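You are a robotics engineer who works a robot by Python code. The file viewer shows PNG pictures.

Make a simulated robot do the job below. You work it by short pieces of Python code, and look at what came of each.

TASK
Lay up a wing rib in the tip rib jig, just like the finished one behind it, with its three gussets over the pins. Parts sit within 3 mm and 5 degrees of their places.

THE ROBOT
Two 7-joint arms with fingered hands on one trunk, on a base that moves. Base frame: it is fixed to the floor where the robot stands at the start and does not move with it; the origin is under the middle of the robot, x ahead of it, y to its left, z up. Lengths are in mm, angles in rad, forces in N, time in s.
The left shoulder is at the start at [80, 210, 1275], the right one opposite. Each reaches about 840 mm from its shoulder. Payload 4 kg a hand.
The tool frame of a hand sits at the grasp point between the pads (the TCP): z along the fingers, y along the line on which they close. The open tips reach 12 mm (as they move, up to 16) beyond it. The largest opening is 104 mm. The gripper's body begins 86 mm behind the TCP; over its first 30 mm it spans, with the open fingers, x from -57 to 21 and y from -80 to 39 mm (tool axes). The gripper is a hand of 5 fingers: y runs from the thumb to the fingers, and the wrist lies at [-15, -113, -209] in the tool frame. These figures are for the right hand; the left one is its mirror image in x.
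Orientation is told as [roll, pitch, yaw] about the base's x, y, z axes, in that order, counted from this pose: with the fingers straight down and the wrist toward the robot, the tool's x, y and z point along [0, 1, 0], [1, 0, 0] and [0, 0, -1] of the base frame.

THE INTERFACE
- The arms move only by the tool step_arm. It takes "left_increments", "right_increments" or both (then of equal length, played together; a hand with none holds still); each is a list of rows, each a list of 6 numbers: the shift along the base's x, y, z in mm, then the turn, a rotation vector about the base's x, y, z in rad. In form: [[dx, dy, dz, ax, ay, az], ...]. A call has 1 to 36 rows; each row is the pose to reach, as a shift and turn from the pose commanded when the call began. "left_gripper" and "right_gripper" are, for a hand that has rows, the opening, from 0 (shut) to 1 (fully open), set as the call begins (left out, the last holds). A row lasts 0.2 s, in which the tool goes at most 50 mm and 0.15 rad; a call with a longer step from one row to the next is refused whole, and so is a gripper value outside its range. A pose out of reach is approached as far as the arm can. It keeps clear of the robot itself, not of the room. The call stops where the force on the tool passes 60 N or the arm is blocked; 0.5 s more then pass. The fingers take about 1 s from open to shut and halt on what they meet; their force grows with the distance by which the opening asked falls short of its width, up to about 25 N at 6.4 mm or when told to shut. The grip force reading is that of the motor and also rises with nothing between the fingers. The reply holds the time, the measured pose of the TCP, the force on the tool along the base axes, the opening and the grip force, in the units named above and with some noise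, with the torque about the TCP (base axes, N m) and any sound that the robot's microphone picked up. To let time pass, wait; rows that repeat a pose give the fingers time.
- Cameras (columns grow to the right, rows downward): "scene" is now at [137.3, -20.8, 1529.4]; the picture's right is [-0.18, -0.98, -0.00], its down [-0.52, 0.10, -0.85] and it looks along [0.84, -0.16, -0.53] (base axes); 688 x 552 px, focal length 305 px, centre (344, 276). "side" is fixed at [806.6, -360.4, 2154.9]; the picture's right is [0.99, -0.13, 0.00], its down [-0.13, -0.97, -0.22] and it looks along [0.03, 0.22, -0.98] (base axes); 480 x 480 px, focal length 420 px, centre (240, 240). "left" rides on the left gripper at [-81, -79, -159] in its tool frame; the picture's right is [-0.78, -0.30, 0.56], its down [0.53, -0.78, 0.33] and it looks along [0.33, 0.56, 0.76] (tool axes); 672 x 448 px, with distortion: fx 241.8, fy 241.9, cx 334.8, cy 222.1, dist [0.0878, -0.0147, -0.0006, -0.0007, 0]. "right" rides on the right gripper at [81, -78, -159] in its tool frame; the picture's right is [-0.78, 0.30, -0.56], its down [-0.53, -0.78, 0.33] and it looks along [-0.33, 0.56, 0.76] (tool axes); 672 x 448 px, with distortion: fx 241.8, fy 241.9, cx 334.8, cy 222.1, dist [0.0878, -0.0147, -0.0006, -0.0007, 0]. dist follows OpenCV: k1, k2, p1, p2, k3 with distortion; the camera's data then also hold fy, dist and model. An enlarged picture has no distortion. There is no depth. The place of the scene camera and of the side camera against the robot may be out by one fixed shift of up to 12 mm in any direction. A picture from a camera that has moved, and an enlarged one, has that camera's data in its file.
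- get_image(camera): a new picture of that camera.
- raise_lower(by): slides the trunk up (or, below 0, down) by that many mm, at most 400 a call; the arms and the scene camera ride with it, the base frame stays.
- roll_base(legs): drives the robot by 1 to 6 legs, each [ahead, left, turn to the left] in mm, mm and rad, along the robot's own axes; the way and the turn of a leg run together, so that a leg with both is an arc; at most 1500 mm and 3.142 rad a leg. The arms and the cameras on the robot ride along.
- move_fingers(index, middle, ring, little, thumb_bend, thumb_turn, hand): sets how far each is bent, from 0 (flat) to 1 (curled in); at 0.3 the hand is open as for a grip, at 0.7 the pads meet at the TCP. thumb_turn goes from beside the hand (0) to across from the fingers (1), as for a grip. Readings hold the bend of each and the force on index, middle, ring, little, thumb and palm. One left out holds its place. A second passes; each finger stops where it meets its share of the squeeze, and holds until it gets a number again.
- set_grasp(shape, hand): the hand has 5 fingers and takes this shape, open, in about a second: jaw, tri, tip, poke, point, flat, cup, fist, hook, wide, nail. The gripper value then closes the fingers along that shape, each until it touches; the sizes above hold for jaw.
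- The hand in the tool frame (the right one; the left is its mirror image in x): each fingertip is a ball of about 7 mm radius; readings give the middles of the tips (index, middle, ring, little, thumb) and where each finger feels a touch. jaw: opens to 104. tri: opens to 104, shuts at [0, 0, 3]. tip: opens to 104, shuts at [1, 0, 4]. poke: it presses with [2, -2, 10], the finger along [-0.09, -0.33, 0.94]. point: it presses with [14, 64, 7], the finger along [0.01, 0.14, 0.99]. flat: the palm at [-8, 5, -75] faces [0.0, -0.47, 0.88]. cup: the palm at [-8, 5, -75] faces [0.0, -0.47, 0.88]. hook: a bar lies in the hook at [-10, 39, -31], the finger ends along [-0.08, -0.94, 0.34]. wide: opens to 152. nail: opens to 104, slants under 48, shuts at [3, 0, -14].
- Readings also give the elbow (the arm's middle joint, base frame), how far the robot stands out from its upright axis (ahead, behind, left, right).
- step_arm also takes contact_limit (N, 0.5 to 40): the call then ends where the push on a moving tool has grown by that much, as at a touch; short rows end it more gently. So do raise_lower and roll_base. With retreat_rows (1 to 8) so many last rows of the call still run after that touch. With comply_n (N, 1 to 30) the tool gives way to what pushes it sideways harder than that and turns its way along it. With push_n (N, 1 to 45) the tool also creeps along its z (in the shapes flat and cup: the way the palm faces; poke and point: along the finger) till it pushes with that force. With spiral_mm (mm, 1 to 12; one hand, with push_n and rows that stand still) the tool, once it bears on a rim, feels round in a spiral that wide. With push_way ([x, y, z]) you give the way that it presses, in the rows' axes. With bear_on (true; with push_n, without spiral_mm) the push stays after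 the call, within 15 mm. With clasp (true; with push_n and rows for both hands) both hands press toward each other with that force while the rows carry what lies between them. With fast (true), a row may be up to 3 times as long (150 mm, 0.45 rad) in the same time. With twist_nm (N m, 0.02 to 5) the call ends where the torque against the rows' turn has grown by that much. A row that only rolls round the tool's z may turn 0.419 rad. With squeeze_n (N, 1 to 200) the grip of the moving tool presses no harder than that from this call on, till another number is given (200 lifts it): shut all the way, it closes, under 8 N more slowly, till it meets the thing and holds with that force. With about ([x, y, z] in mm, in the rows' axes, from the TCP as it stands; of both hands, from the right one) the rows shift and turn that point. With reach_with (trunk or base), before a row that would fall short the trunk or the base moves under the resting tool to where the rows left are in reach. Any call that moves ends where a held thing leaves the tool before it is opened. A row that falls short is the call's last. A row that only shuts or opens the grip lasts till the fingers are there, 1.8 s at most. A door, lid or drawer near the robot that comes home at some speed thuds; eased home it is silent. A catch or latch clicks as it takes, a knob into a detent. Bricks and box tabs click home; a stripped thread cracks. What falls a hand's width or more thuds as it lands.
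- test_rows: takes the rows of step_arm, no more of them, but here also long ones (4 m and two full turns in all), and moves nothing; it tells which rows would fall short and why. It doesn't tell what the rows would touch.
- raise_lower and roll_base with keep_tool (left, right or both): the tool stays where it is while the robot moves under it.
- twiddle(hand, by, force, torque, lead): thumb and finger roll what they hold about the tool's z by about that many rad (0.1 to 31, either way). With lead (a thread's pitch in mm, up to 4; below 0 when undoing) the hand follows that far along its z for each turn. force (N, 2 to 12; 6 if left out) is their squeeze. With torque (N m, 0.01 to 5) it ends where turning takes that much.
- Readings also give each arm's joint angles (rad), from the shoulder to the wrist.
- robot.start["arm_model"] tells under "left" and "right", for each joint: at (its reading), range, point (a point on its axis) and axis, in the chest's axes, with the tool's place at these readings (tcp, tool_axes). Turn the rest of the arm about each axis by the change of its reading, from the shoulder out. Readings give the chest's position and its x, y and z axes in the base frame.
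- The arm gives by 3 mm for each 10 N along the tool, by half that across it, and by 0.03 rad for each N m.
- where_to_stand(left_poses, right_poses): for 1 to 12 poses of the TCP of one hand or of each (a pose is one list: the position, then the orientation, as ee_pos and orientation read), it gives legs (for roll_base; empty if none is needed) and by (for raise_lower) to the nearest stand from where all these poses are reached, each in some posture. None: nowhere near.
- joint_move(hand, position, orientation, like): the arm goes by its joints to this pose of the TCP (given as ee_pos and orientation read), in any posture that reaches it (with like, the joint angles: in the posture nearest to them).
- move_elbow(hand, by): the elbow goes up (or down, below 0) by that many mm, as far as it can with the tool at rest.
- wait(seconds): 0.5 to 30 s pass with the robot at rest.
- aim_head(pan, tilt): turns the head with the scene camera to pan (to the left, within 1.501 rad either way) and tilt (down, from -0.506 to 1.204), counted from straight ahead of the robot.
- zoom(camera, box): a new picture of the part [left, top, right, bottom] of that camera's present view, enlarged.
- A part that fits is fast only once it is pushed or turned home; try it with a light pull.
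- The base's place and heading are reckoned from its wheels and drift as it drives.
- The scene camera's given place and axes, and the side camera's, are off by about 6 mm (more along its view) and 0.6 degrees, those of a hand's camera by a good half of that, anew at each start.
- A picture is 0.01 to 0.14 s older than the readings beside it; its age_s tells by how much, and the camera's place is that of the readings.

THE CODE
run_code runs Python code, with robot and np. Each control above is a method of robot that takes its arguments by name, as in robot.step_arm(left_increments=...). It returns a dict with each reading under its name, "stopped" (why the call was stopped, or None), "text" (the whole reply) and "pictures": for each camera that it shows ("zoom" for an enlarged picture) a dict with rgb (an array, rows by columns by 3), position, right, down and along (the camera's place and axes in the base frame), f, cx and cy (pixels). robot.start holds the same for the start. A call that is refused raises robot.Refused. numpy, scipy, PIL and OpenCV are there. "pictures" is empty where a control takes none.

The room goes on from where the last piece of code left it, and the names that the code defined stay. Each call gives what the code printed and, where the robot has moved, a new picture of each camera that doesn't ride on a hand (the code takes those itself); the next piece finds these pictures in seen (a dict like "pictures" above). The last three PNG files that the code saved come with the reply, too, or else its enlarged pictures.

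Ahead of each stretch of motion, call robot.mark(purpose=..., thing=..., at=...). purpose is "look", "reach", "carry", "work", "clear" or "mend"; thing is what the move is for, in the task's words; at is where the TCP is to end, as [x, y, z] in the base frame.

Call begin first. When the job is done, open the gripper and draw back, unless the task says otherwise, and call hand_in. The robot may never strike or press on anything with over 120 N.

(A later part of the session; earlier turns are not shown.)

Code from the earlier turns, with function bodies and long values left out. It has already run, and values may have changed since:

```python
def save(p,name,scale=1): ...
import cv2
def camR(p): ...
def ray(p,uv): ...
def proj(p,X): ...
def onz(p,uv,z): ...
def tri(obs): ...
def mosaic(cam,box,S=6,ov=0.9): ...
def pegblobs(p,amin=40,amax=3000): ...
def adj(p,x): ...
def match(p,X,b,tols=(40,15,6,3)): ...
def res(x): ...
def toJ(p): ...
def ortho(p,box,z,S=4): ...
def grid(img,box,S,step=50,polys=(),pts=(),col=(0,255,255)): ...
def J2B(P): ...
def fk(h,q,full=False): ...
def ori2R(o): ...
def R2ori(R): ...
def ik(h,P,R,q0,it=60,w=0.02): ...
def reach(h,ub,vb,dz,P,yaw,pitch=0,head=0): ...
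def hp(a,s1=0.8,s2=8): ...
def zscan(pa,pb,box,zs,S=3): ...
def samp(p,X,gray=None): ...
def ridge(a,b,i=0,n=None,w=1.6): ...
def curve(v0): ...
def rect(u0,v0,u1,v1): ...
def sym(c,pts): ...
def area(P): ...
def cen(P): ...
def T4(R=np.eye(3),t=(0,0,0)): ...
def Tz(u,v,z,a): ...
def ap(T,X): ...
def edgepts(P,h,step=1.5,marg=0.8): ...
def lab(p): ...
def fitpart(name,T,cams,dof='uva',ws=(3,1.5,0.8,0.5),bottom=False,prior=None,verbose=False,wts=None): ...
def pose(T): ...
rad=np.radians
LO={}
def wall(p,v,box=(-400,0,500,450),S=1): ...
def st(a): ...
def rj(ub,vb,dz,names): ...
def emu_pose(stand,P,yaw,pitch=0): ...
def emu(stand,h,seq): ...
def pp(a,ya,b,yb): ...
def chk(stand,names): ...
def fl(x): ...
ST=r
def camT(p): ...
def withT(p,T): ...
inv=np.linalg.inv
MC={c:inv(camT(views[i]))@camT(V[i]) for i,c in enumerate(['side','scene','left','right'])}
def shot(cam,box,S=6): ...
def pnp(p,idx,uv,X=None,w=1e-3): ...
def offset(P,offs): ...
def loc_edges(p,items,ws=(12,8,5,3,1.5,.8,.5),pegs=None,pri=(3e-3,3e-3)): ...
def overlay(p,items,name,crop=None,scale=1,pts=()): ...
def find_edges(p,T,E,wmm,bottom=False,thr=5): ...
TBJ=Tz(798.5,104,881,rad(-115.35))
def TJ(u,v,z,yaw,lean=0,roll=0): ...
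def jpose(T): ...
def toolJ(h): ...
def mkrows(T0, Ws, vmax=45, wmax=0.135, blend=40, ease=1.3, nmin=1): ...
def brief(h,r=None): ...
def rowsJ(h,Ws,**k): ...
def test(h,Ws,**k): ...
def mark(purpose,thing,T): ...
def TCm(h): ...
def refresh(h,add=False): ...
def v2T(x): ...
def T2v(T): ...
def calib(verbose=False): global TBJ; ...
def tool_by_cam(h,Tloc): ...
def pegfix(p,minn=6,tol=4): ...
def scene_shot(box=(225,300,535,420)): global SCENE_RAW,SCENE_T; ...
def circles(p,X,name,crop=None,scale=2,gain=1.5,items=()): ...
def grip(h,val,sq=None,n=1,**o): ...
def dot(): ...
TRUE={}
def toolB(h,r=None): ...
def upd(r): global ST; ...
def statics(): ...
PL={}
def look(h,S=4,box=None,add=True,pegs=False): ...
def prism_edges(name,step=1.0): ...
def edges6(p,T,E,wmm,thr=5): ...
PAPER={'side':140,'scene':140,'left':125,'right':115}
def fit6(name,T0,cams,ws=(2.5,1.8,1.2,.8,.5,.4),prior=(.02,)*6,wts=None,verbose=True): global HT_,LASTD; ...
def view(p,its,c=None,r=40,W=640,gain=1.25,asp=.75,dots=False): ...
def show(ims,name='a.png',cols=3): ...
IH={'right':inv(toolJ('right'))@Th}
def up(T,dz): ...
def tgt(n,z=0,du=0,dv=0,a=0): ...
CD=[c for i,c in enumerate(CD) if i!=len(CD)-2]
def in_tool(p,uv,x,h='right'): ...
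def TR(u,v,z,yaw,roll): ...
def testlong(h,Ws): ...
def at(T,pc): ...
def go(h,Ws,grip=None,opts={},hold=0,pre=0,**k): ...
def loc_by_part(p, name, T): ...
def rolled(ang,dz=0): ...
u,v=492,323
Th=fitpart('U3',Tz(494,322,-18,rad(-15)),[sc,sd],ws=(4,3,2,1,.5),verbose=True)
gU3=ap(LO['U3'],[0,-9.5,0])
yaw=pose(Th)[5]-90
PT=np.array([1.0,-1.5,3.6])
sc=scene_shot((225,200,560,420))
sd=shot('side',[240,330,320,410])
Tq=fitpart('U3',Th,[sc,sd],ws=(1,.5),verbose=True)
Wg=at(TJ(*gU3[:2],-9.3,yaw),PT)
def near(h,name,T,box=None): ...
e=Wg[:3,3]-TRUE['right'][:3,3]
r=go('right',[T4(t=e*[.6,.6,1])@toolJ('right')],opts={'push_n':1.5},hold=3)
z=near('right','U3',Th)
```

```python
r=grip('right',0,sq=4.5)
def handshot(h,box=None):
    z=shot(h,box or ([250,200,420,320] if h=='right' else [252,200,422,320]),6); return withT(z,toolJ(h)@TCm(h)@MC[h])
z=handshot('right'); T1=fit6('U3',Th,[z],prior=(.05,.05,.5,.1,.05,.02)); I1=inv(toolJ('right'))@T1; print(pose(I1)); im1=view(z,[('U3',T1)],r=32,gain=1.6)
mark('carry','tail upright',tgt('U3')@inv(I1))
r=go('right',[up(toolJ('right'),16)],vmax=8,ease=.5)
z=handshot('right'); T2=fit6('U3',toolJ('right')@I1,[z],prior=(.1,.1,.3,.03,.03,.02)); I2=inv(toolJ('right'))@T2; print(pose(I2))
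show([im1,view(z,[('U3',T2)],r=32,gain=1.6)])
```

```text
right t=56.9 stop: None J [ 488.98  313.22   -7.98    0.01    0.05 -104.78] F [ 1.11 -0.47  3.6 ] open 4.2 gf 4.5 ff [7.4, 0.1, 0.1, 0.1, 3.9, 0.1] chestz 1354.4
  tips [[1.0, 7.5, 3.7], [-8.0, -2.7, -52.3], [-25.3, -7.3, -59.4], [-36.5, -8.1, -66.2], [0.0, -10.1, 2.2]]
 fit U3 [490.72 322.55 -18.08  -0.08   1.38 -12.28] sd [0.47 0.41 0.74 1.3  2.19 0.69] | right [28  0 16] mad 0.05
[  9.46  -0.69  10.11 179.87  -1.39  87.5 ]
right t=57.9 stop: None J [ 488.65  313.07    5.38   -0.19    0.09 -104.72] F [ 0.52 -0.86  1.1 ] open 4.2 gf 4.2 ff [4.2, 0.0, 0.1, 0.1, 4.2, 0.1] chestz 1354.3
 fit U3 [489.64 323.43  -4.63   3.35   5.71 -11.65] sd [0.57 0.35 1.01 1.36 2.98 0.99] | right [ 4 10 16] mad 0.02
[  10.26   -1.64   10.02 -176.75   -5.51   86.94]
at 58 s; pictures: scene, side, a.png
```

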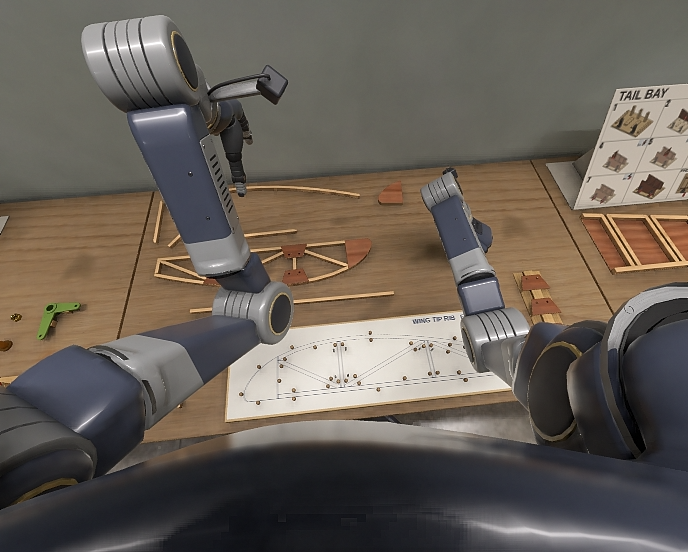

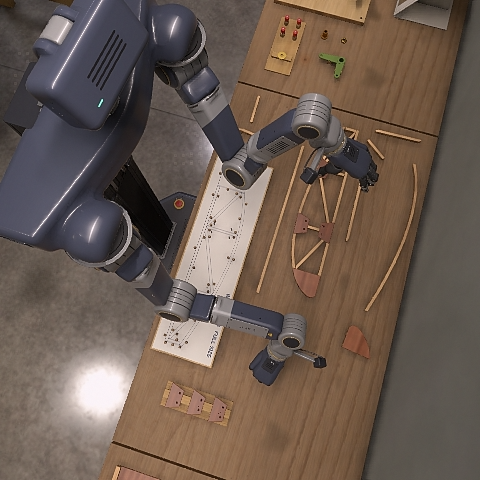

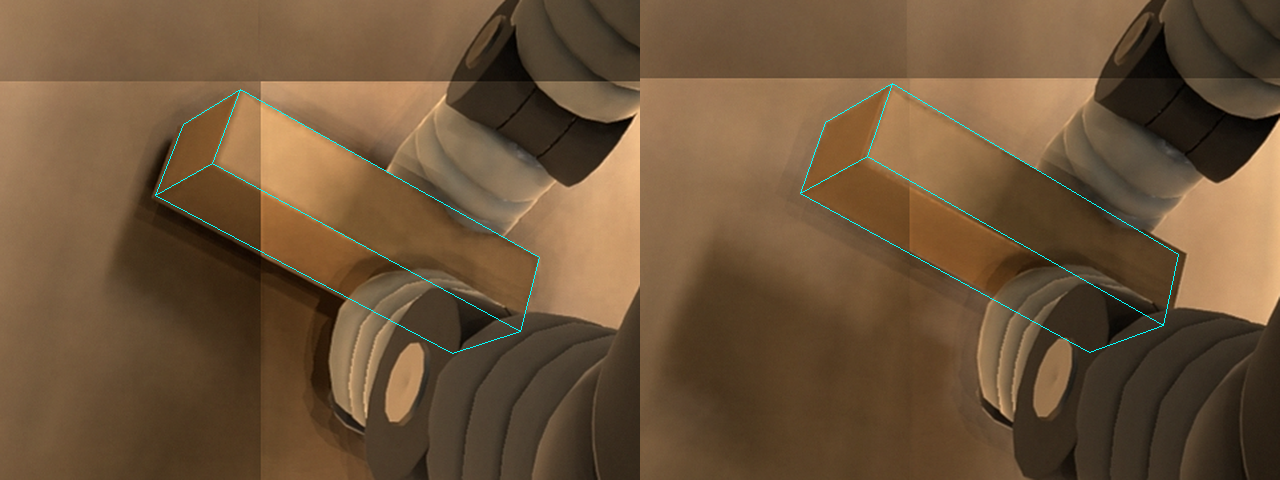

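```python
import inspect
src_old=edges6
def edges6(p,T,E,wmm,thr=4):
    R=T[:3,:3]; X=ap(T,E[:,:3]); vv=p['position']-X; dist=np.linalg.norm(vv,axis=1); vv/=dist[:,None]
    c1=((E[:,6:9]@R.T)*vv).sum(1); c2=((E[:,9:12]@R.T)*vv).sum(1)
    f=lab(p); H,W=f.shape[:2]; a=proj(p,X); dep=(X-p['position'])@camR(p)[2]
    sc=p['f']/np.maximum(dep,1)
    thin=((c1>0)&(c1*sc*8<4))|((c2>0)&(c2*sc*(8 if HT_>5 else 3)<4)&(E[:,12]!=0))
    if HT_<5: thin|=(E[:,12]==1)&(c1*sc*3<5)
    vis=(np.maximum(c1,c2)>0.12)&~thin&(dep>20)&(a[:,0]>12)&(a[:,0]<W-12)&(a[:,1]>12)&(a[:,1]<H-12)
    E,X,a,sc,c1,c2=E[vis],X[vis],a[vis],sc[vis],c1[vis],c2[vis]
    if len(E)==0: return E,a,a,sc
    t2=proj(p,X+E[:,3:6]@R.T)-a; t2/=np.linalg.norm(t2,axis=1)[:,None]; n2=np.c_[t2[:,1],-t2[:,0]]
    first=c1>=c2; first[E[:,12]<2]=True
    inward=-np.where(first[:,None],E[:,9:12],E[:,6:9])@R.T
    n2*=-np.sign((n2*(proj(p,X+inward)-a)).sum(1))[:,None]
    w=np.maximum(1.5,wmm*sc)[:,None]; wm=min(w.max(),40); ds=np.arange(-wm-4,wm+4.01,0.25); Q=a[:,None]+ds[None,:,None]*n2[:,None]
    C=cv2.remap(f,Q[...,0].astype(np.float32),Q[...,1].astype(np.float32),cv2.INTER_CUBIC)
    g=np.linalg.norm(C[:,4:]-C[:,:-4],axis=2); dd=ds[2:-2]
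    ins=np.roll(C,10,1)[:,2:-2]; ous=np.roll(C,-10,1)[:,2:-2]
    sat=lambda c:(c[...,0]-c[...,2])/(c.mean(2)+10)
    paper=(sat(ous)<0.3)&(ous.mean(2)>PAPER.get(p.get('cam'),135))
    good=(sat(ins)>0.3)&(ins.mean(2)>22)&((sat(ous)>0.3)|paper)
    top=(E[:,12]==0)[:,None]; both=((c1>0)&(c2>0))[:,None]
    good&=~both|(sat(ous)>0.3)
    if wmm>1.0: good&=~top|paper|(ins.mean(2)>ous.mean(2))|(HT_<5)
    good&=top|both|(ous.mean(2)>ins.mean(2)+4)|(wmm<=1.0)
    pk=(g>=np.roll(g,1,1))&(g>=np.roll(g,-1,1))
    s_=g*np.exp(-.5*(dd/w)**2)*(np.abs(dd)<=np.minimum(w,wm))*good*pk
    j=s_.argmax(1); r=np.arange(len(j)); ok=s_[r,j]>thr
    jj=np.clip(j[:,None]+np.arange(-4,5),0,len(dd)-1); gw=np.clip(g[r[:,None],jj]-.6*g[r,j][:,None],0,None)
    d=(gw*dd[jj]).sum(1)/(gw.sum(1)+1e-9)
    return E[ok],(a+d[:,None]*n2)[ok],n2[ok],sc[ok]
T2=fit6('U3',toolJ('right')@I1,[z],ws=(1,.8,.5,.4),prior=(.1,.1,.3,.03,.03,.02)); I2=inv(toolJ('right'))@T2; print(pose(I2))
IH['right']=I2; del LO['U3']
W=tgt('U3',11,dv=.2)@inv(I2); print(jpose(W))
Ws=[up(toolJ('right'),25),up(W,14),W]
t=test('right',Ws,blend=20,vmax=38); print(t)
if t.startswith('every'):
    r=go('right',Ws,blend=20,vmax=38); print(r['right_joint angles'],r['right_elbow'],r['right_fingertips'])
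    q=look('right',pegs=True,box=[160,100,460,448],S=6); sd=shot('side',[140,300,220,380]); sc=scene_shot()
    Th=fit6('U3',toolJ('right')@I2,[q,sd,sc],prior=(.1,.1,.2,.03,.03,.02)); print(pose(inv(toolJ('right'))@Th))
    show([view(c,[('U3',Th),('U3',tgt('U3'),(255,0,255))],r=40) for c in(q,sc,sd)])
```

```text
fit U3 [489.27 324.07  -2.53   2.15   2.86 -11.22] sd [0.42 0.36 0.84 0.99 0.9  0.65] | right [37 17 13] mad 0.03
[  10.78   -2.17    7.93 -177.94   -2.67   86.51]
[501.43  15.3   19.37   2.79  -1.89 -93.49]
every row is in reach
right t=60.9 stop: None J [500.67  17.16  18.2    2.95  -2.12 -93.65] F [-0.31 -0.04 -0.2 ] open 4.2 gf 4.4 ff [4.2, 0.0, 0.0, 0.0, 4.2, 0.0] chestz 1355.4
[0.438, -0.574, -0.009, 2.042, -0.693, -1.283, 1.332] [454.2, -13.5, 1114.3] [[1.0, 7.5, 3.7], [-8.1, -3.3, -56.2], [-25.0, -5.8, -63.0], [-36.3, -6.1, -69.5], [0.0, -10.1, 2.2]]
 look right pegs 7 err 0.01 tool [501.39  15.08  18.49   2.96  -1.98 -93.73] vs reading [ 0.72 -2.08  0.29]
scene pegs 32 err 0.05 moved [-0.01  0.64 -0.19  0.04 -0.   -0.  ]
 fit U3 [500.94  25.13   8.97  -1.85  -1.2   -1.03] sd [0.52 0.39 0.72 1.13 2.64 0.82] | right [30  2  3] mad 0.04 ; side [15  0  0] mad 0.12
[  10.32   -1.57    9.1  -179.73   -1.67   87.34]
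at 61 s; pictures: scene, side, dot.png, a.png
```

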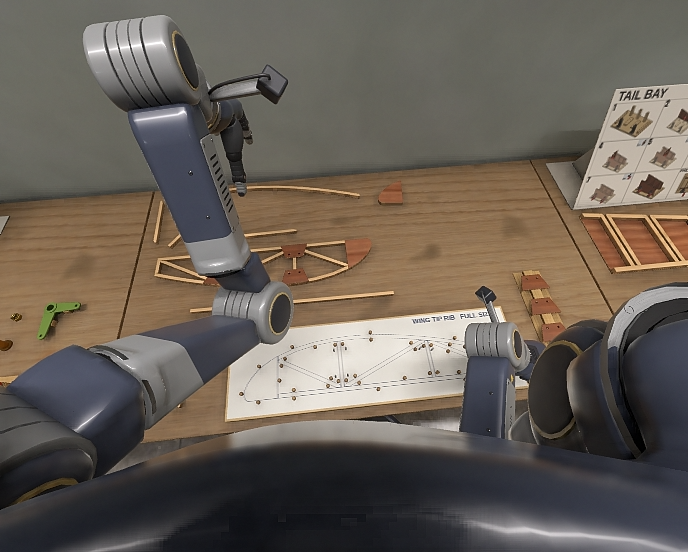

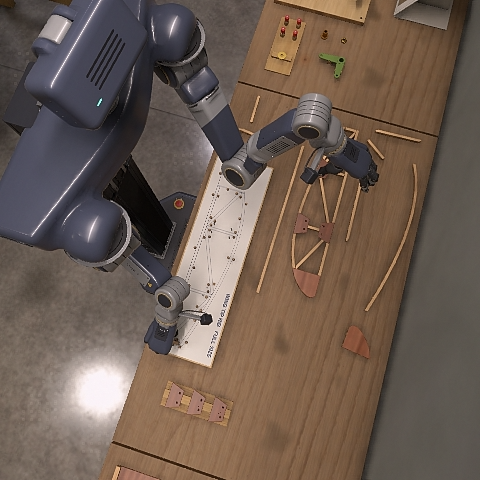

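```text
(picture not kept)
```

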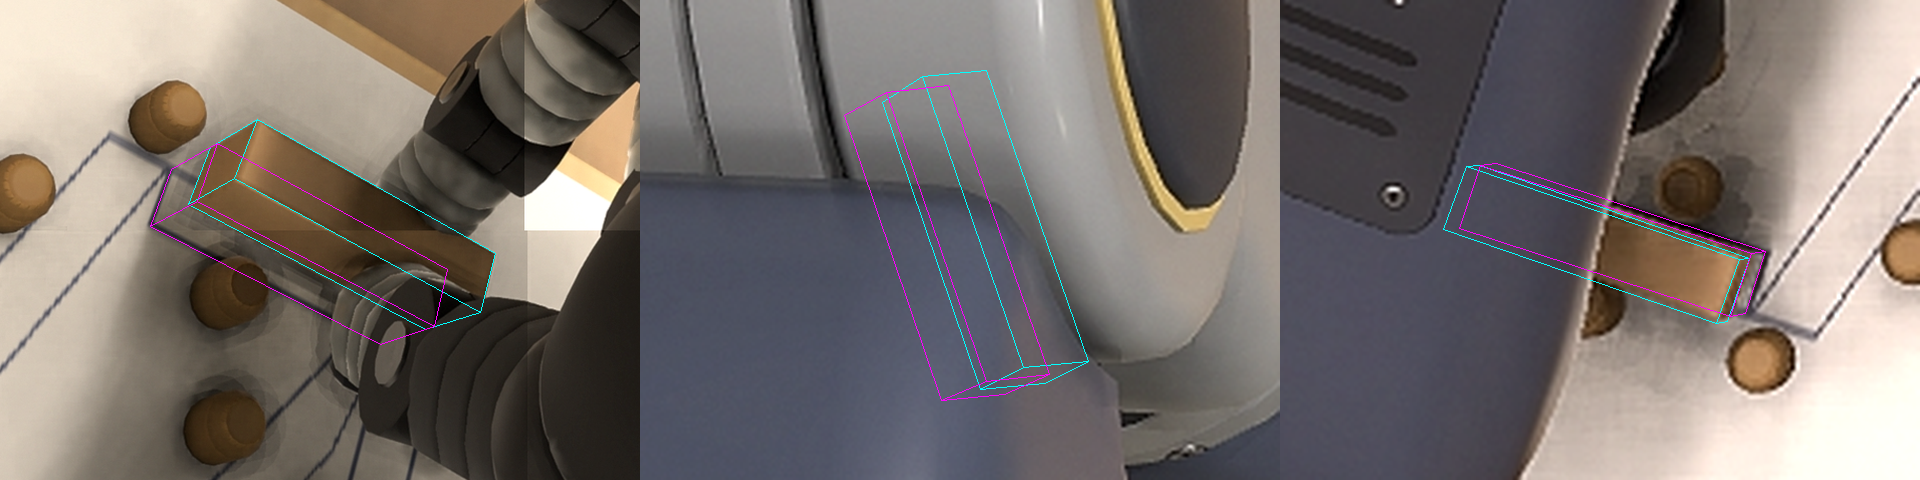

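```python
PAPER={'side':50,'scene':50,'left':40,'right':40}
for T0 in (toolJ('right')@I1,Th):
    T_=fit6('U3',T0,[q,sd],ws=(1.5,1,.8,.5,.4,.3),prior=(.03,.03,.03,.02,.02,.02)); print(pose(inv(toolJ('right'))@T_))
Th=T_
show([view(c,[('U3',Th)],r=28,W=800) for c in(q,sd)])
```

```text
fit U3 [500.37  25.62   9.66  -0.77  -0.27  -0.47] sd [0.25 0.21 0.48 0.84 0.78 0.53] | right [37 17 11] mad 0.02 ; side [21  0  0] mad 0.16
[  10.75   -2.14    8.36 -178.62   -2.58   86.75]
 fit U3 [500.36  25.63   9.69  -0.84  -0.3   -0.48] sd [0.21 0.18 0.39 0.74 0.8  0.51] | right [37 18 11] mad 0.02 ; side [21  0  0] mad 0.17
[  10.75   -2.15    8.33 -178.69   -2.55   86.76]
at 61 s; pictures: a.png
```

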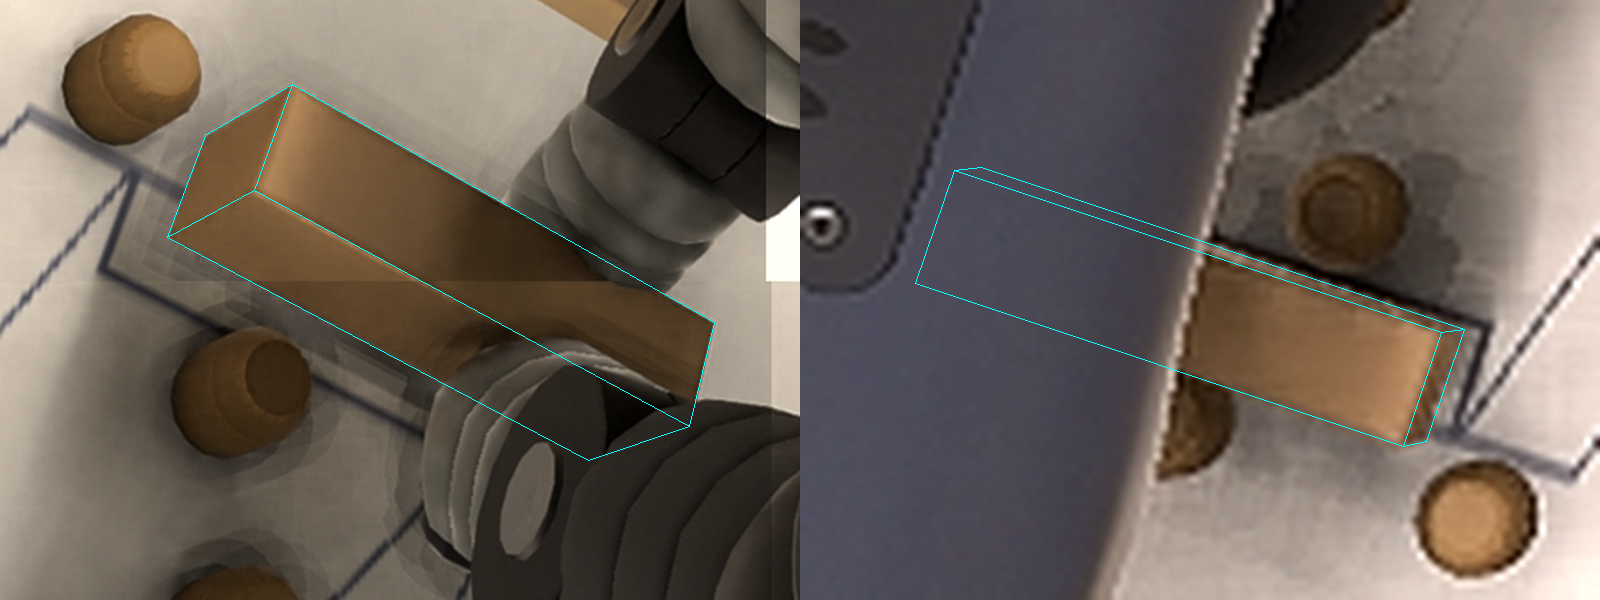

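```python
IH['right']=inv(toolJ('right'))@Th
def delta(h,d=(0,0,0),da=0,about=None,**k):
    T=toolJ(h); c=T[:3,3] if about is None else np.array(about,float)
    return go(h,[T4(t=d)@T4(t=c)@Tz(0,0,0,rad(da))@T4(t=-c)@T],**k)
r=delta('right',(0,0.2,-7.7),opts={'contact_limit':1.5},vmax=4)
q=look('right',pegs=True,box=[160,100,460,448],S=6); sd=shot('side',[140,300,220,380])
Th=fit6('U3',toolJ('right')@IH['right'],[q,sd],ws=(1,.8,.5,.4,.3),prior=(.1,.1,.1,.05,.05,.03)); print(pose(inv(toolJ('right'))@Th))
show([view(c,[('U3',Th)],r=28) for c in(q,sd)])
```

```text
right t=62.2 stop: None J [500.51  15.81  12.52   2.94  -2.11 -93.71] F [ 0.15  0.62 -0.4 ] open 4.2 gf 4.4 ff [4.3, 0.1, 0.0, 0.1, 4.1, 0.1] chestz 1355.4
 look right pegs 6 err 0.01 tool [501.25  14.35  11.59   2.95  -1.94 -93.77] vs reading [ 0.75 -1.46 -0.93]
 fit U3 [500.07  25.03   3.1   -0.91  -0.61  -0.48] sd [0.28 0.22 0.43 0.68 1.54 0.62] | right [35  5 11] mad 0.03 ; side [22  0  0] mad 0.14
[  10.87   -2.3     8.02 -178.8    -2.22   86.73]
at 62 s; pictures: scene, side, dot.png, a.png
```

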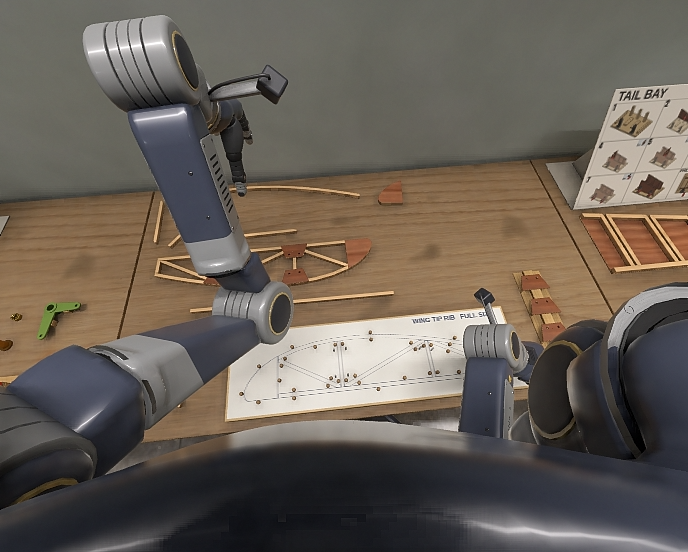

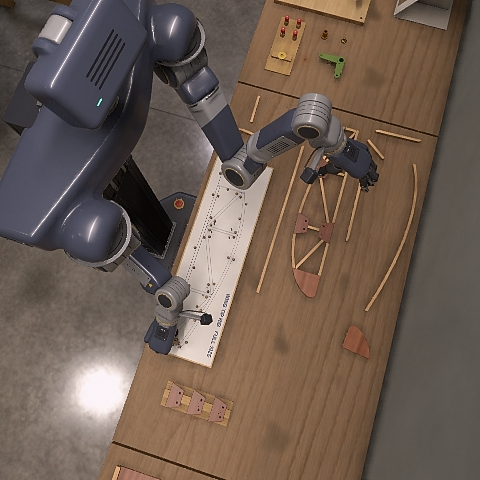

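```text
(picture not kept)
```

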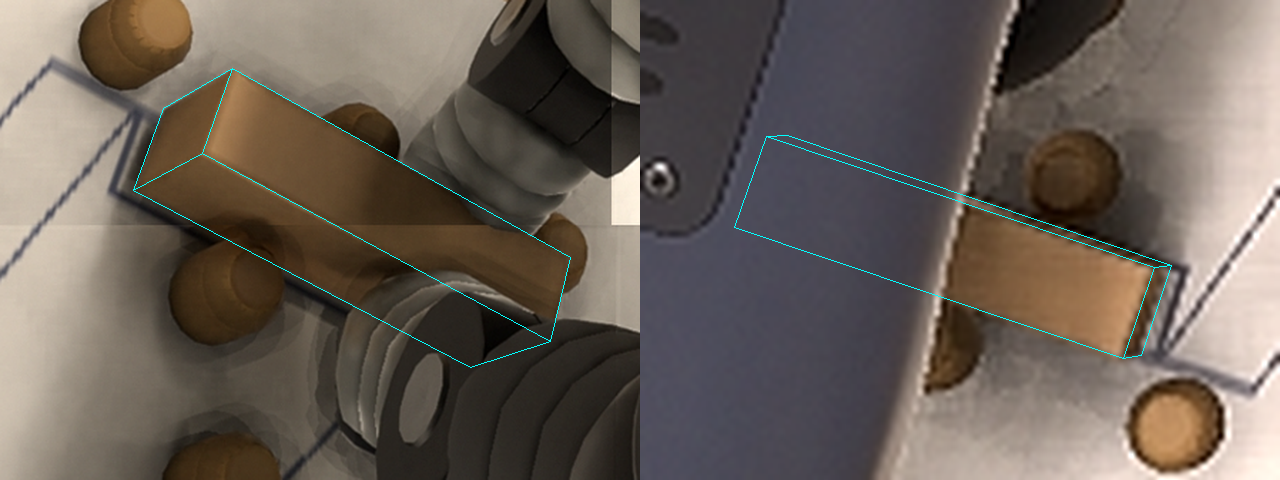

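```python
r=delta('right',(0.2,0.8,-1.4))
q=look('right',pegs=True,box=[160,100,460,448],S=6); sd=shot('side',[140,300,220,380])
Th=fit6('U3',toolJ('right')@IH['right'],[q,sd],ws=(1,.8,.5,.4,.3),prior=(.1,.1,.1,.05,.05,.03))
if abs(Th[1,3]-25.8)<.4:
    mark('clear','tail upright',up(toolJ('right'),30))
    r=grip('right',0.15)
    q=look('right',pegs=True,box=[160,100,460,448],S=6,add=False); sd=shot('side',[140,300,220,380])
    Th=fit6('U3',tgt('U3'),[q,sd],ws=(1.5,1,.8,.5,.4,.3),prior=(.03,.03,.1,.05,.05,.03))
show([view(c,[('U3',Th)],r=28) for c in(q,sd)])
```

```text
right t=62.6 stop: None J [501.93  16.03  10.13   2.96  -2.06 -93.67] F [-0.72 -0.12 -0.5 ] open 4.2 gf 4.6 ff [3.8, 0.0, 0.1, 0.0, 4.6, 0.0] chestz 1355.4
 look right pegs 6 err 0.01 tool [502.28  14.11  11.1    2.96  -1.98 -93.75] vs reading [ 0.34 -1.91  0.97]
 fit U3 [500.78  24.69   2.46  -1.22  -0.58   0.95] sd [0.27 0.19 0.39 0.59 1.44 0.6 ] | right [35  7 11] mad 0.03 ; side [20  0  0] mad 0.07
at 63 s; pictures: scene, side, dot.png, a.png
```

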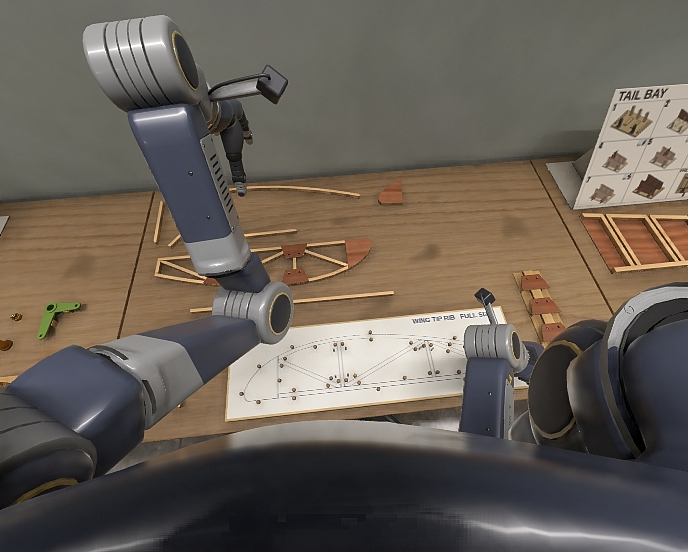

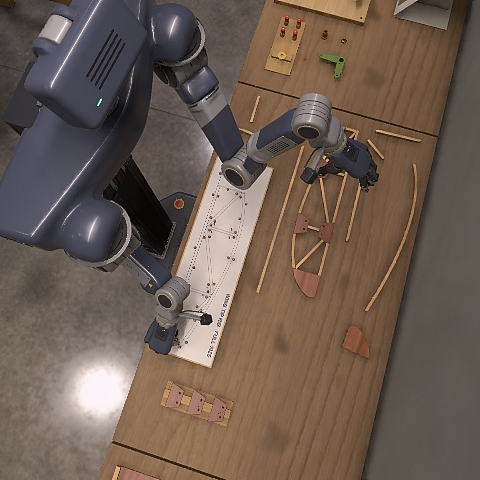

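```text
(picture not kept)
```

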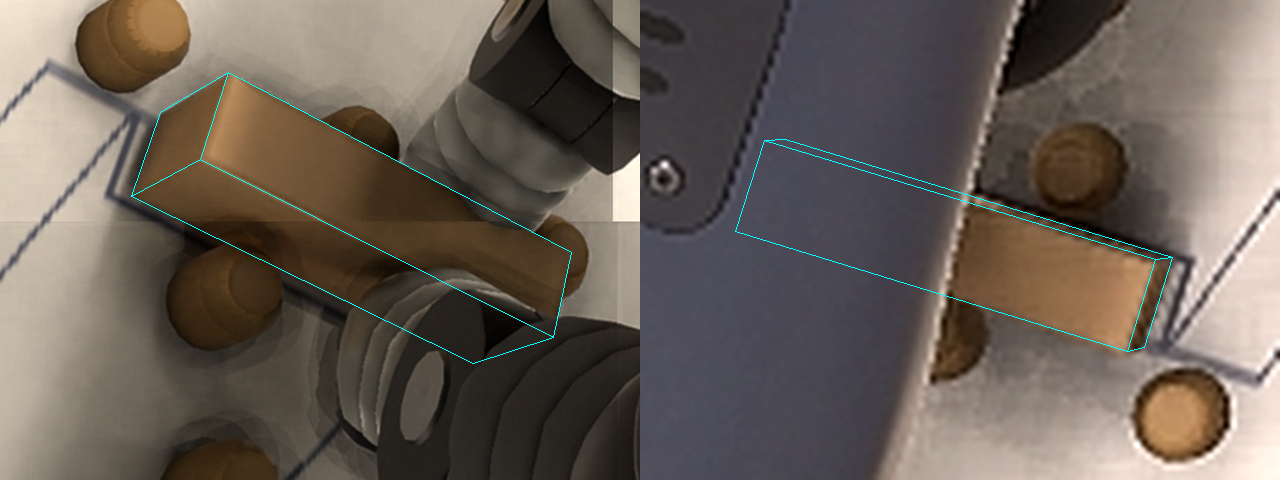

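```python
j0=np.array(ST['right_joint angles']); t0_=toolJ('right').copy()
r=delta('right',(-0.5,1.1,-0.5),hold=1)
q=look('right',pegs=True,box=[160,100,460,448],S=6); sd=shot('side',[140,300,220,380])
print(np.array(ST['right_joint angles'])-j0, jpose(toolJ('right'))-jpose(t0_))
Th=fit6('U3',toolJ('right')@IH['right'],[q,sd],ws=(1,.8,.5,.4,.3),prior=(.1,.1,.1,.05,.05,.03))
if abs(Th[1,3]-25.8)<.5:
    mark('clear','tail upright',up(toolJ('right'),30))
    r=grip('right',0.15)
    q=look('right',pegs=True,box=[160,100,460,448],S=6,add=False); sd=shot('side',[140,300,220,380])
    Th=fit6('U3',tgt('U3'),[q,sd],ws=(1.5,1,.8,.5,.4,.3),prior=(.03,.03,.1,.05,.05,.03))
show([view(c,[('U3',Th)],r=28) for c in(q,sd)])
```

```text
right t=63.0 stop: None J [501.18  16.23  10.88   2.92  -2.04 -93.69] F [-0.1  -0.49 -0.4 ] open 4.2 gf 4.5 ff [4.6, 0.0, 0.0, 0.0, 4.1, 0.0] chestz 1355.4
 look right pegs 6 err 0.01 tool [502.01  15.02  10.8    2.99  -1.93 -93.79] vs reading [ 0.84 -1.22 -0.08]
[ 0.    0.   -0.01 -0.   -0.   -0.    0.  ] [-0.26  0.9  -0.3   0.03  0.05 -0.03]
 fit U3 [500.7   25.61   2.14  -1.09  -0.85  -0.14] sd [0.27 0.21 0.43 0.6  1.32 0.6 ] | right [36  7 13] mad 0.03 ; side [16  0  0] mad 0.18
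right t=64.5 stop: None J [501.12  16.43  10.71   2.88  -2.04 -93.61] F [ 0.28  0.57 -0.3 ] open 15.2 gf 0.0 ff [0.0, 0.0, 0.0, 0.0, 0.0, 0.0] chestz 1355.4
  tips [[1.0, 14.8, 3.4], [-7.8, -4.2, -50.2], [-24.7, -5.9, -59.7], [-36.5, -7.6, -63.0], [0.1, -14.6, 2.8]]
 look right pegs 6 err 0.01 tool [502.01  15.19  10.64   2.97  -1.96 -93.75] vs reading [ 0.89 -1.24 -0.07]
 fit U3 [500.24  25.54   0.42  -0.02  -0.15  -1.25] sd [0.21 0.19 0.37 0.64 1.02 0.4 ] | right [47 11 12] mad 0.04 ; side [22  0  0] mad 0.09
at 65 s; pictures: scene, side, dot.png, a.png
```

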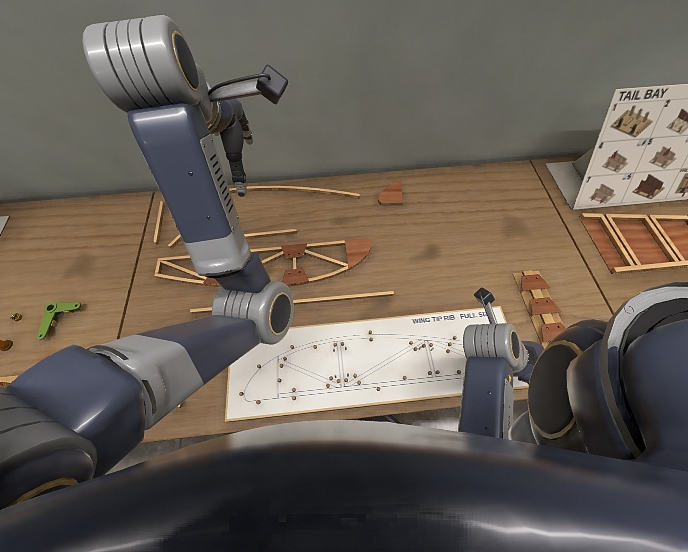

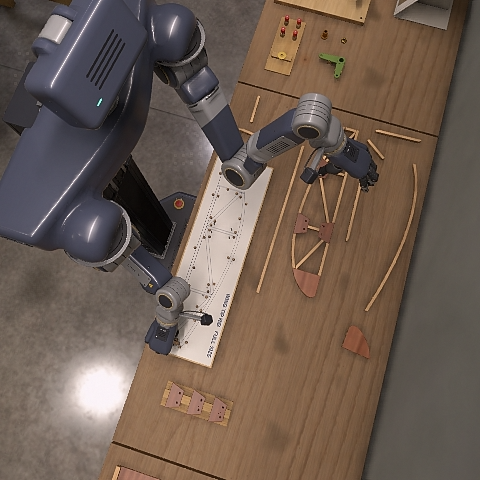

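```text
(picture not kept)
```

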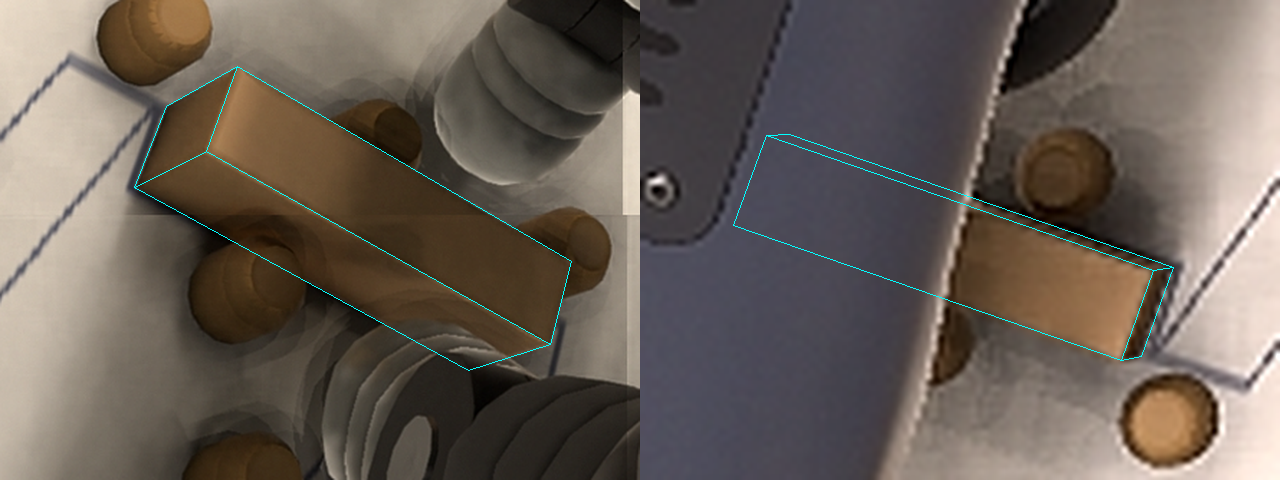

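```python
PL['U3']=Tz(500.24,25.54,0,rad(-1.25))
def go2(WL,WR,gl=None,gr=None,kl={},kr={},preL=0,preR=0,dry=False):
    a=[[0.]*6]*preL+rowsJ('left',WL,**kl).tolist(); b=[[0.]*6]*preR+rowsJ('right',WR,**kr).tolist(); n=max(len(a),len(b))
    a+=[a[-1]]*(n-len(a)); b+=[b[-1]]*(n-len(b)); o=dict(left_increments=a,right_increments=b)
    if dry: return robot.test_rows(**o)['text'].split('\nleft fingertips')[0]
    if gl is not None: o['left_gripper']=gl
    if gr is not None: o['right_gripper']=gr
    r=upd(robot.step_arm(**o)); brief('left'); brief('right'); return r
gLC=ap(LO['LC'],[-2,0,0]); aLC=pose(LO['LC'])[5]
mark('reach','straight cap strip',TJ(*gLC[:2],-7,aLC))
r=upd(robot.set_grasp(shape='tri',hand='left')); print(r['left_fingertips'],r['left_bend'])
WL=[TJ(*gLC[:2],25,aLC)]; WR=[up(toolJ('right'),60),TJ(640,290,130,-25)]
t=go2(WL,WR,dry=True); print(t)
if t.startswith('every'):
    r=go2(WL,WR,gl=0.2,kr=dict(blend=25),kl=dict(vmax=38)); print(r['left_fingertips'],r['left_joint angles'],r['left_elbow'],r['right_joint angles'])
    q=look('left',box=[180,0,672,448],pegs='both')
    z=handshot('left'); sc=scene_shot((225,250,535,420))
    tips=ap(toolJ('left'),ST['left_fingertips'])
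    circles(z,tips[[0,1,4]],'a.png',items=[('LC',LO['LC'])]); save(robot.get_image(camera='left')['pictures']['left'],'b.png',1.3)
```

```text
[[-9.4, 58.0, 3.3], [9.1, 58.6, 3.7], [25.2, -7.7, -54.5], [36.5, -9.2, -56.9], [0.4, -59.1, 2.6]] [0.31, 0.3, 0.94, 0.93, 0.3, 0.97]
every row is in reach
left t=68.7 stop: None J [ 34.73 223.35  25.44  -0.19   0.13  -0.51] F [ 0.45  0.21 -0.1 ] open 20.8 gf 0.1 ff [0.0, 0.0, 0.1, 0.1, 0.0, 0.0] chestz 1355.4
right t=68.7 stop: None J [639.09 292.03 128.45  -0.02   0.08 -25.04] F [ 0.74 -0.64  0.2 ] open 15.3 gf 0.0 ff [0.0, 0.1, 0.0, 0.0, 0.0, 0.0] chestz 1355.4
[[-7.8, 17.3, 3.7], [8.4, 17.5, 4.0], [25.3, -6.8, -54.3], [36.0, -7.8, -62.3], [-0.5, -18.8, 3.2]] [-0.778, -0.154, 0.244, 1.834, -0.309, -1.134, 0.59] [723.3, 285.4, 1061.6] [0.574, 0.508, 0.3, 1.492, 0.12, -1.389, -0.431]
 look left edges 1172 0.11 tool [ 34.64 222.73  25.34  -0.22   0.18  -0.58] vs reading [-0.09 -0.62 -0.1 ]
scene pegs 33 err 0.04 moved [ 0.04 -0.19  0.03 -0.01 -0.    0.  ]
at 69 s; pictures: scene, side, dot.png, a.png, b.png
```

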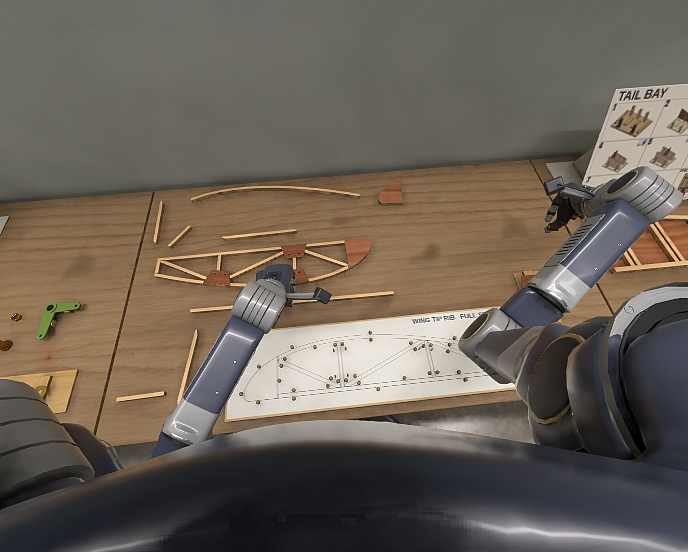

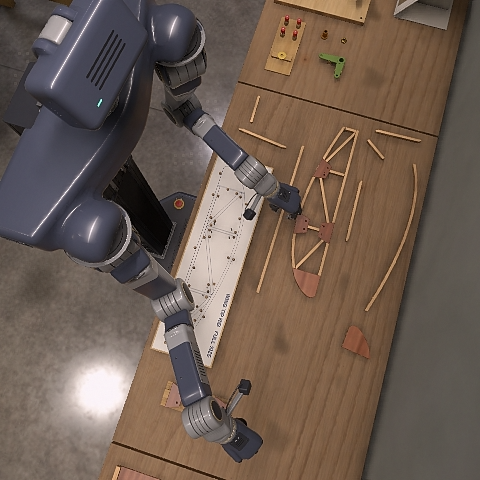

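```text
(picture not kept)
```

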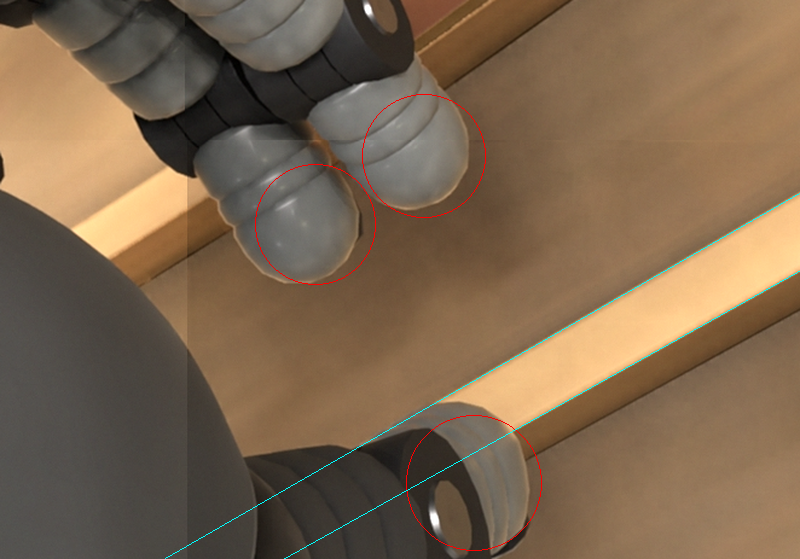

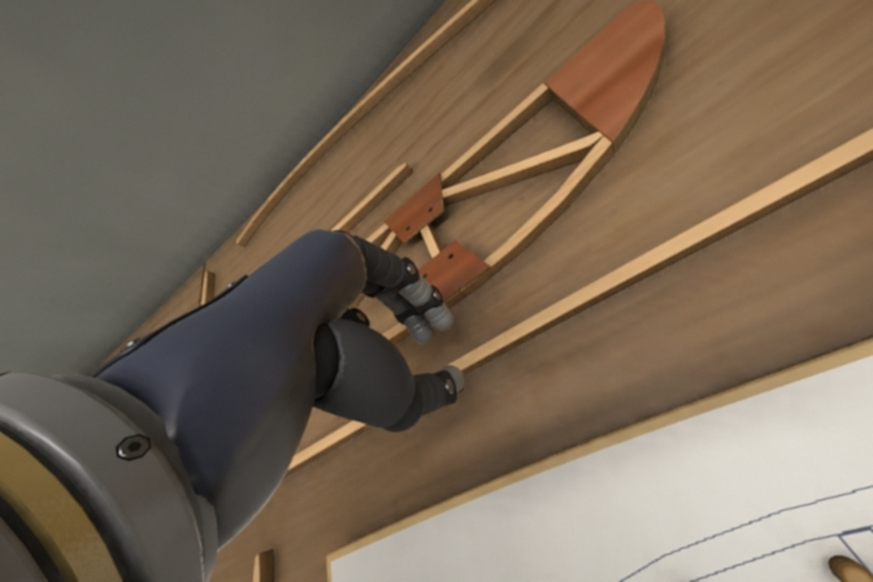

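```python
Tsave=TRUE['left'].copy()
mark('clear','right elbow away from the jig',toolJ('right'))
r=upd(robot.move_elbow(hand='right',by=130)); print(r['stopped'],ap(inv(TBJ),r['right_elbow']),r['right_joint angles'])
TRUE['left']=Tsave
PT3={'left':np.array([1.0,-1.0,3.6])}
Wg=at(TJ(*gLC[:2],-10.8,aLC),PT3['left'])
mark('reach','straight cap strip',Wg)
r=go('left',[Wg],vmax=14)
q=look('left',box=[180,0,672,448]); print(toolJ('left')[:3,3]-Wg[:3,3])
z=handshot('left'); circles(z,ap(toolJ('left'),ST['left_fingertips'])[[0,1,4]],'a.png',items=[('LC',LO['LC'])])
```

```text
None [304.43 162.42 323.43] [-0.01, 1.047, 1.501, 1.494, -0.473, -1.271, -1.105]
left t=72.0 stop: None J [ 34.94 219.65  -8.01   0.23  -0.47  -0.36] F [ 0.97 -0.43  1.  ] open 20.8 gf 0.0 ff [0.0, 0.1, 0.0, 0.0, 1.1, 0.0] chestz 1355.9
 look left edges 1092 0.11 tool [ 35.22 219.71  -7.99   0.22  -0.39  -0.57] vs reading [0.28 0.06 0.01]
[-0.39 -2.35 -0.79]
at 72 s; pictures: scene, side, dot.png, a.png
```

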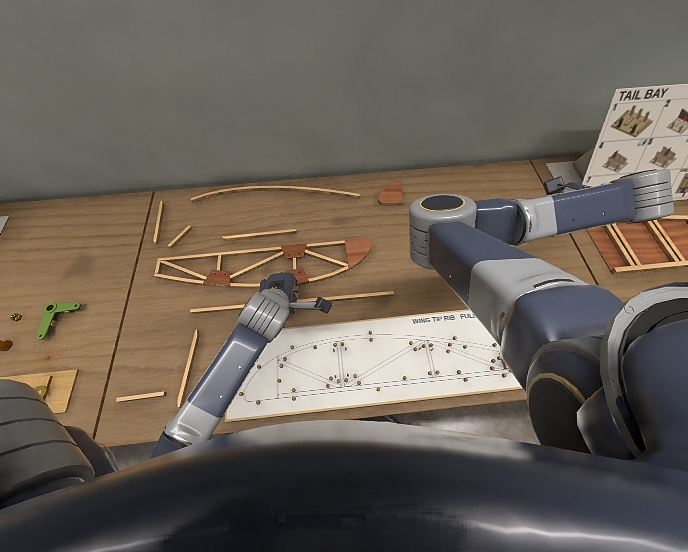

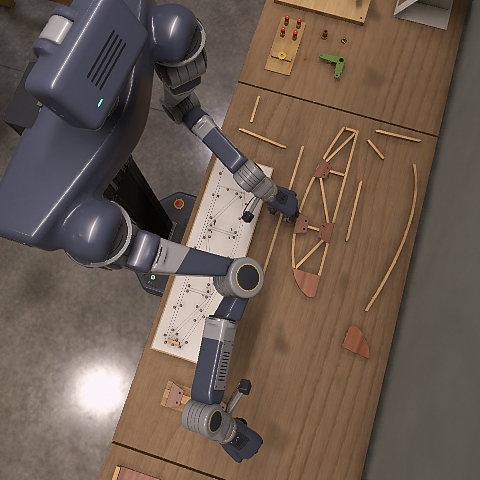

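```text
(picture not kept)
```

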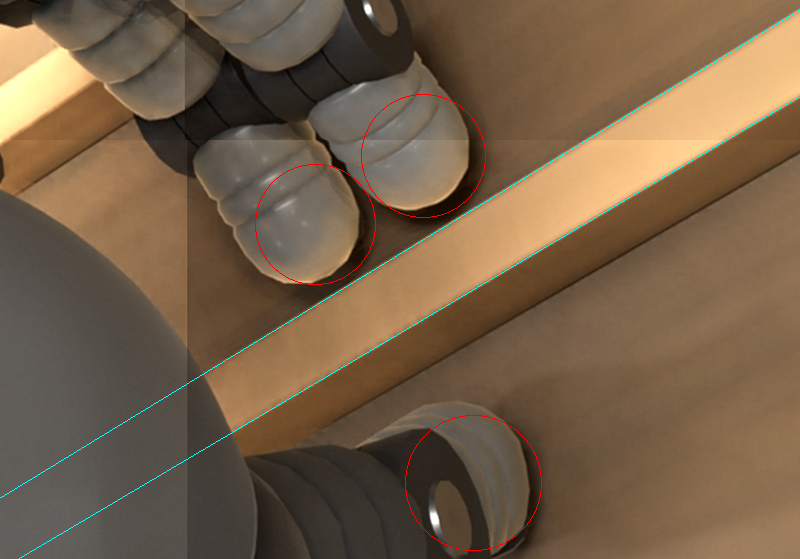

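```python
r=delta('left',(0,1.6,0.8))
r=grip('left',0,sq=6)
q=look('left',box=[180,0,672,448]); sd=shot('side',[230,130,320,310]); sc=scene_shot((180,250,535,420))
Th=fit6('LC',LO['LC'],[q,sd,sc],ws=(3,2,1,.6,.4)); IH['left']=inv(toolJ('left'))@Th; print(pose(IH['left']))
z=handshot('left'); im1=view(z,[('LC',Th)],c=toolJ('left')[:3,3],r=35)
show([im1])
```

```text
left t=72.7 stop: None J [ 35.99 220.23  -6.31   0.24  -0.4   -0.4 ] F [ 0.67 -0.24 -0.4 ] open 20.7 gf 0.0 ff [0.1, 0.1, 0.0, 0.0, 0.1, 0.0] chestz 1355.9
left t=74.2 stop: None J [ 35.79 220.06  -6.58   0.2   -0.39  -0.4 ] F [-0.03 -1.12 -0.1 ] open 3.9 gf 5.7 ff [2.9, 2.4, 0.0, 0.1, 5.3, 0.1] chestz 1355.9
  tips [[-9.9, 8.1, 3.7], [9.8, 9.7, 3.9], [24.2, -6.4, -60.5], [36.0, -7.1, -65.8], [-0.7, -9.8, 2.9]]
 look left edges 997 0.13 tool [ 33.5  221.05  -7.21   0.14  -0.8   -1.37] vs reading [-2.3   0.99 -0.63]
scene pegs 38 err 0.04 moved [-0.24 -1.18  0.39 -0.1   0.02 -0.01]
 fit LC [ 37.65 220.22 -18.07  -0.96   0.51   0.39] sd [0.17 0.05 0.1  0.32 0.04 0.01] | left [109  56   0] mad 0.20 ; side [371   0   0] mad 0.05 ; scene [342 140  15] mad 0.04
[ -4.02  -0.75  10.91 178.93  -1.32 178.24]
at 74 s; pictures: scene, side, dot.png, a.png
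```

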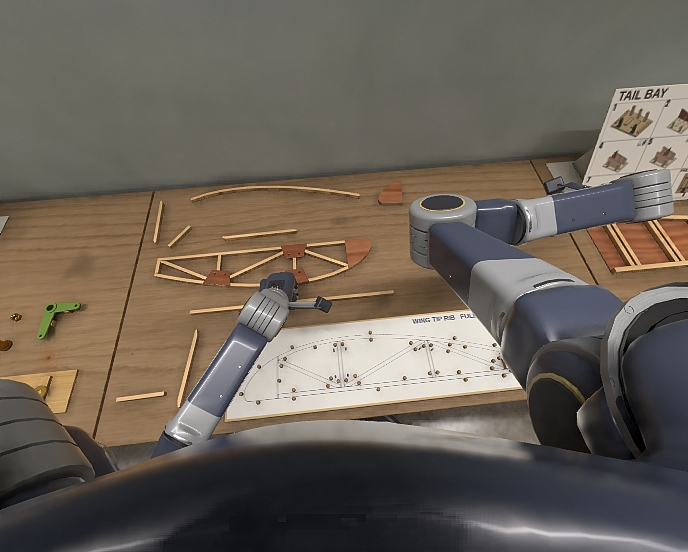

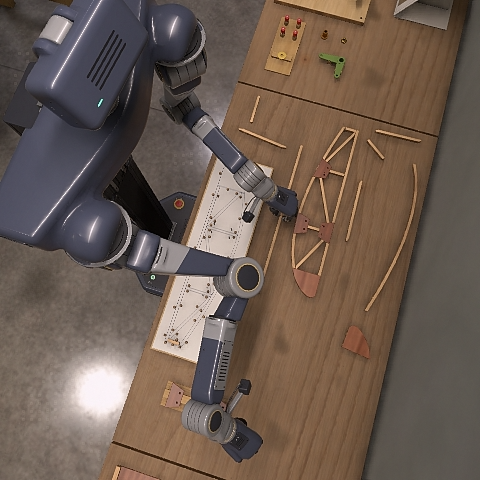

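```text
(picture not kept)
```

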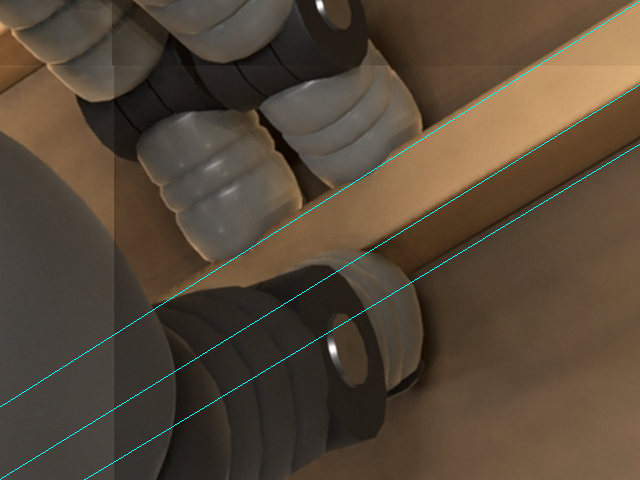

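```python
CD.pop(); TRUE.clear(); T_LC=LO.pop('LC')
q=look('left',box=[180,0,672,448])
Th=fit6('LC',Tz(36.6,220.3,-18,rad(.39)),[q,sd,sc],ws=(2,1,.6,.4)); IH['left']=inv(toolJ('left'))@Th; print(pose(IH['left']))
W=tgt('LC',14)@inv(IH['left']); print(jpose(W))
Ws=[up(toolJ('left'),70),up(W,40),W]
t=test('left',Ws,blend=28,vmax=34); print(t)
print([ap(W@IH['left'],[s_,0,0]) for s_ in(-252,252)])
```

```text
look left edges 893 0.10 tool [ 35.08 220.59  -7.27   0.21  -0.36  -0.55] vs reading [-0.71  0.52 -0.69]
 fit LC [ 37.73 220.36 -17.78  -0.22   0.47   0.39] sd [0.17 0.04 0.09 0.21 0.04 0.01] | left [248 136   0] mad 0.05 ; side [371   0   0] mad 0.05 ; scene [342 140  16] mad 0.12
[ -2.58  -0.24  10.53 179.58  -0.84 179.07]
[249.52   3.45  24.49   0.44  -0.83  -0.94]
every row is in reach
[array([ 0.25,  3.25, 14.  ]), array([504.25,   3.25,  14.  ])]
at 74 s; pictures: scene, side, dot.png
```

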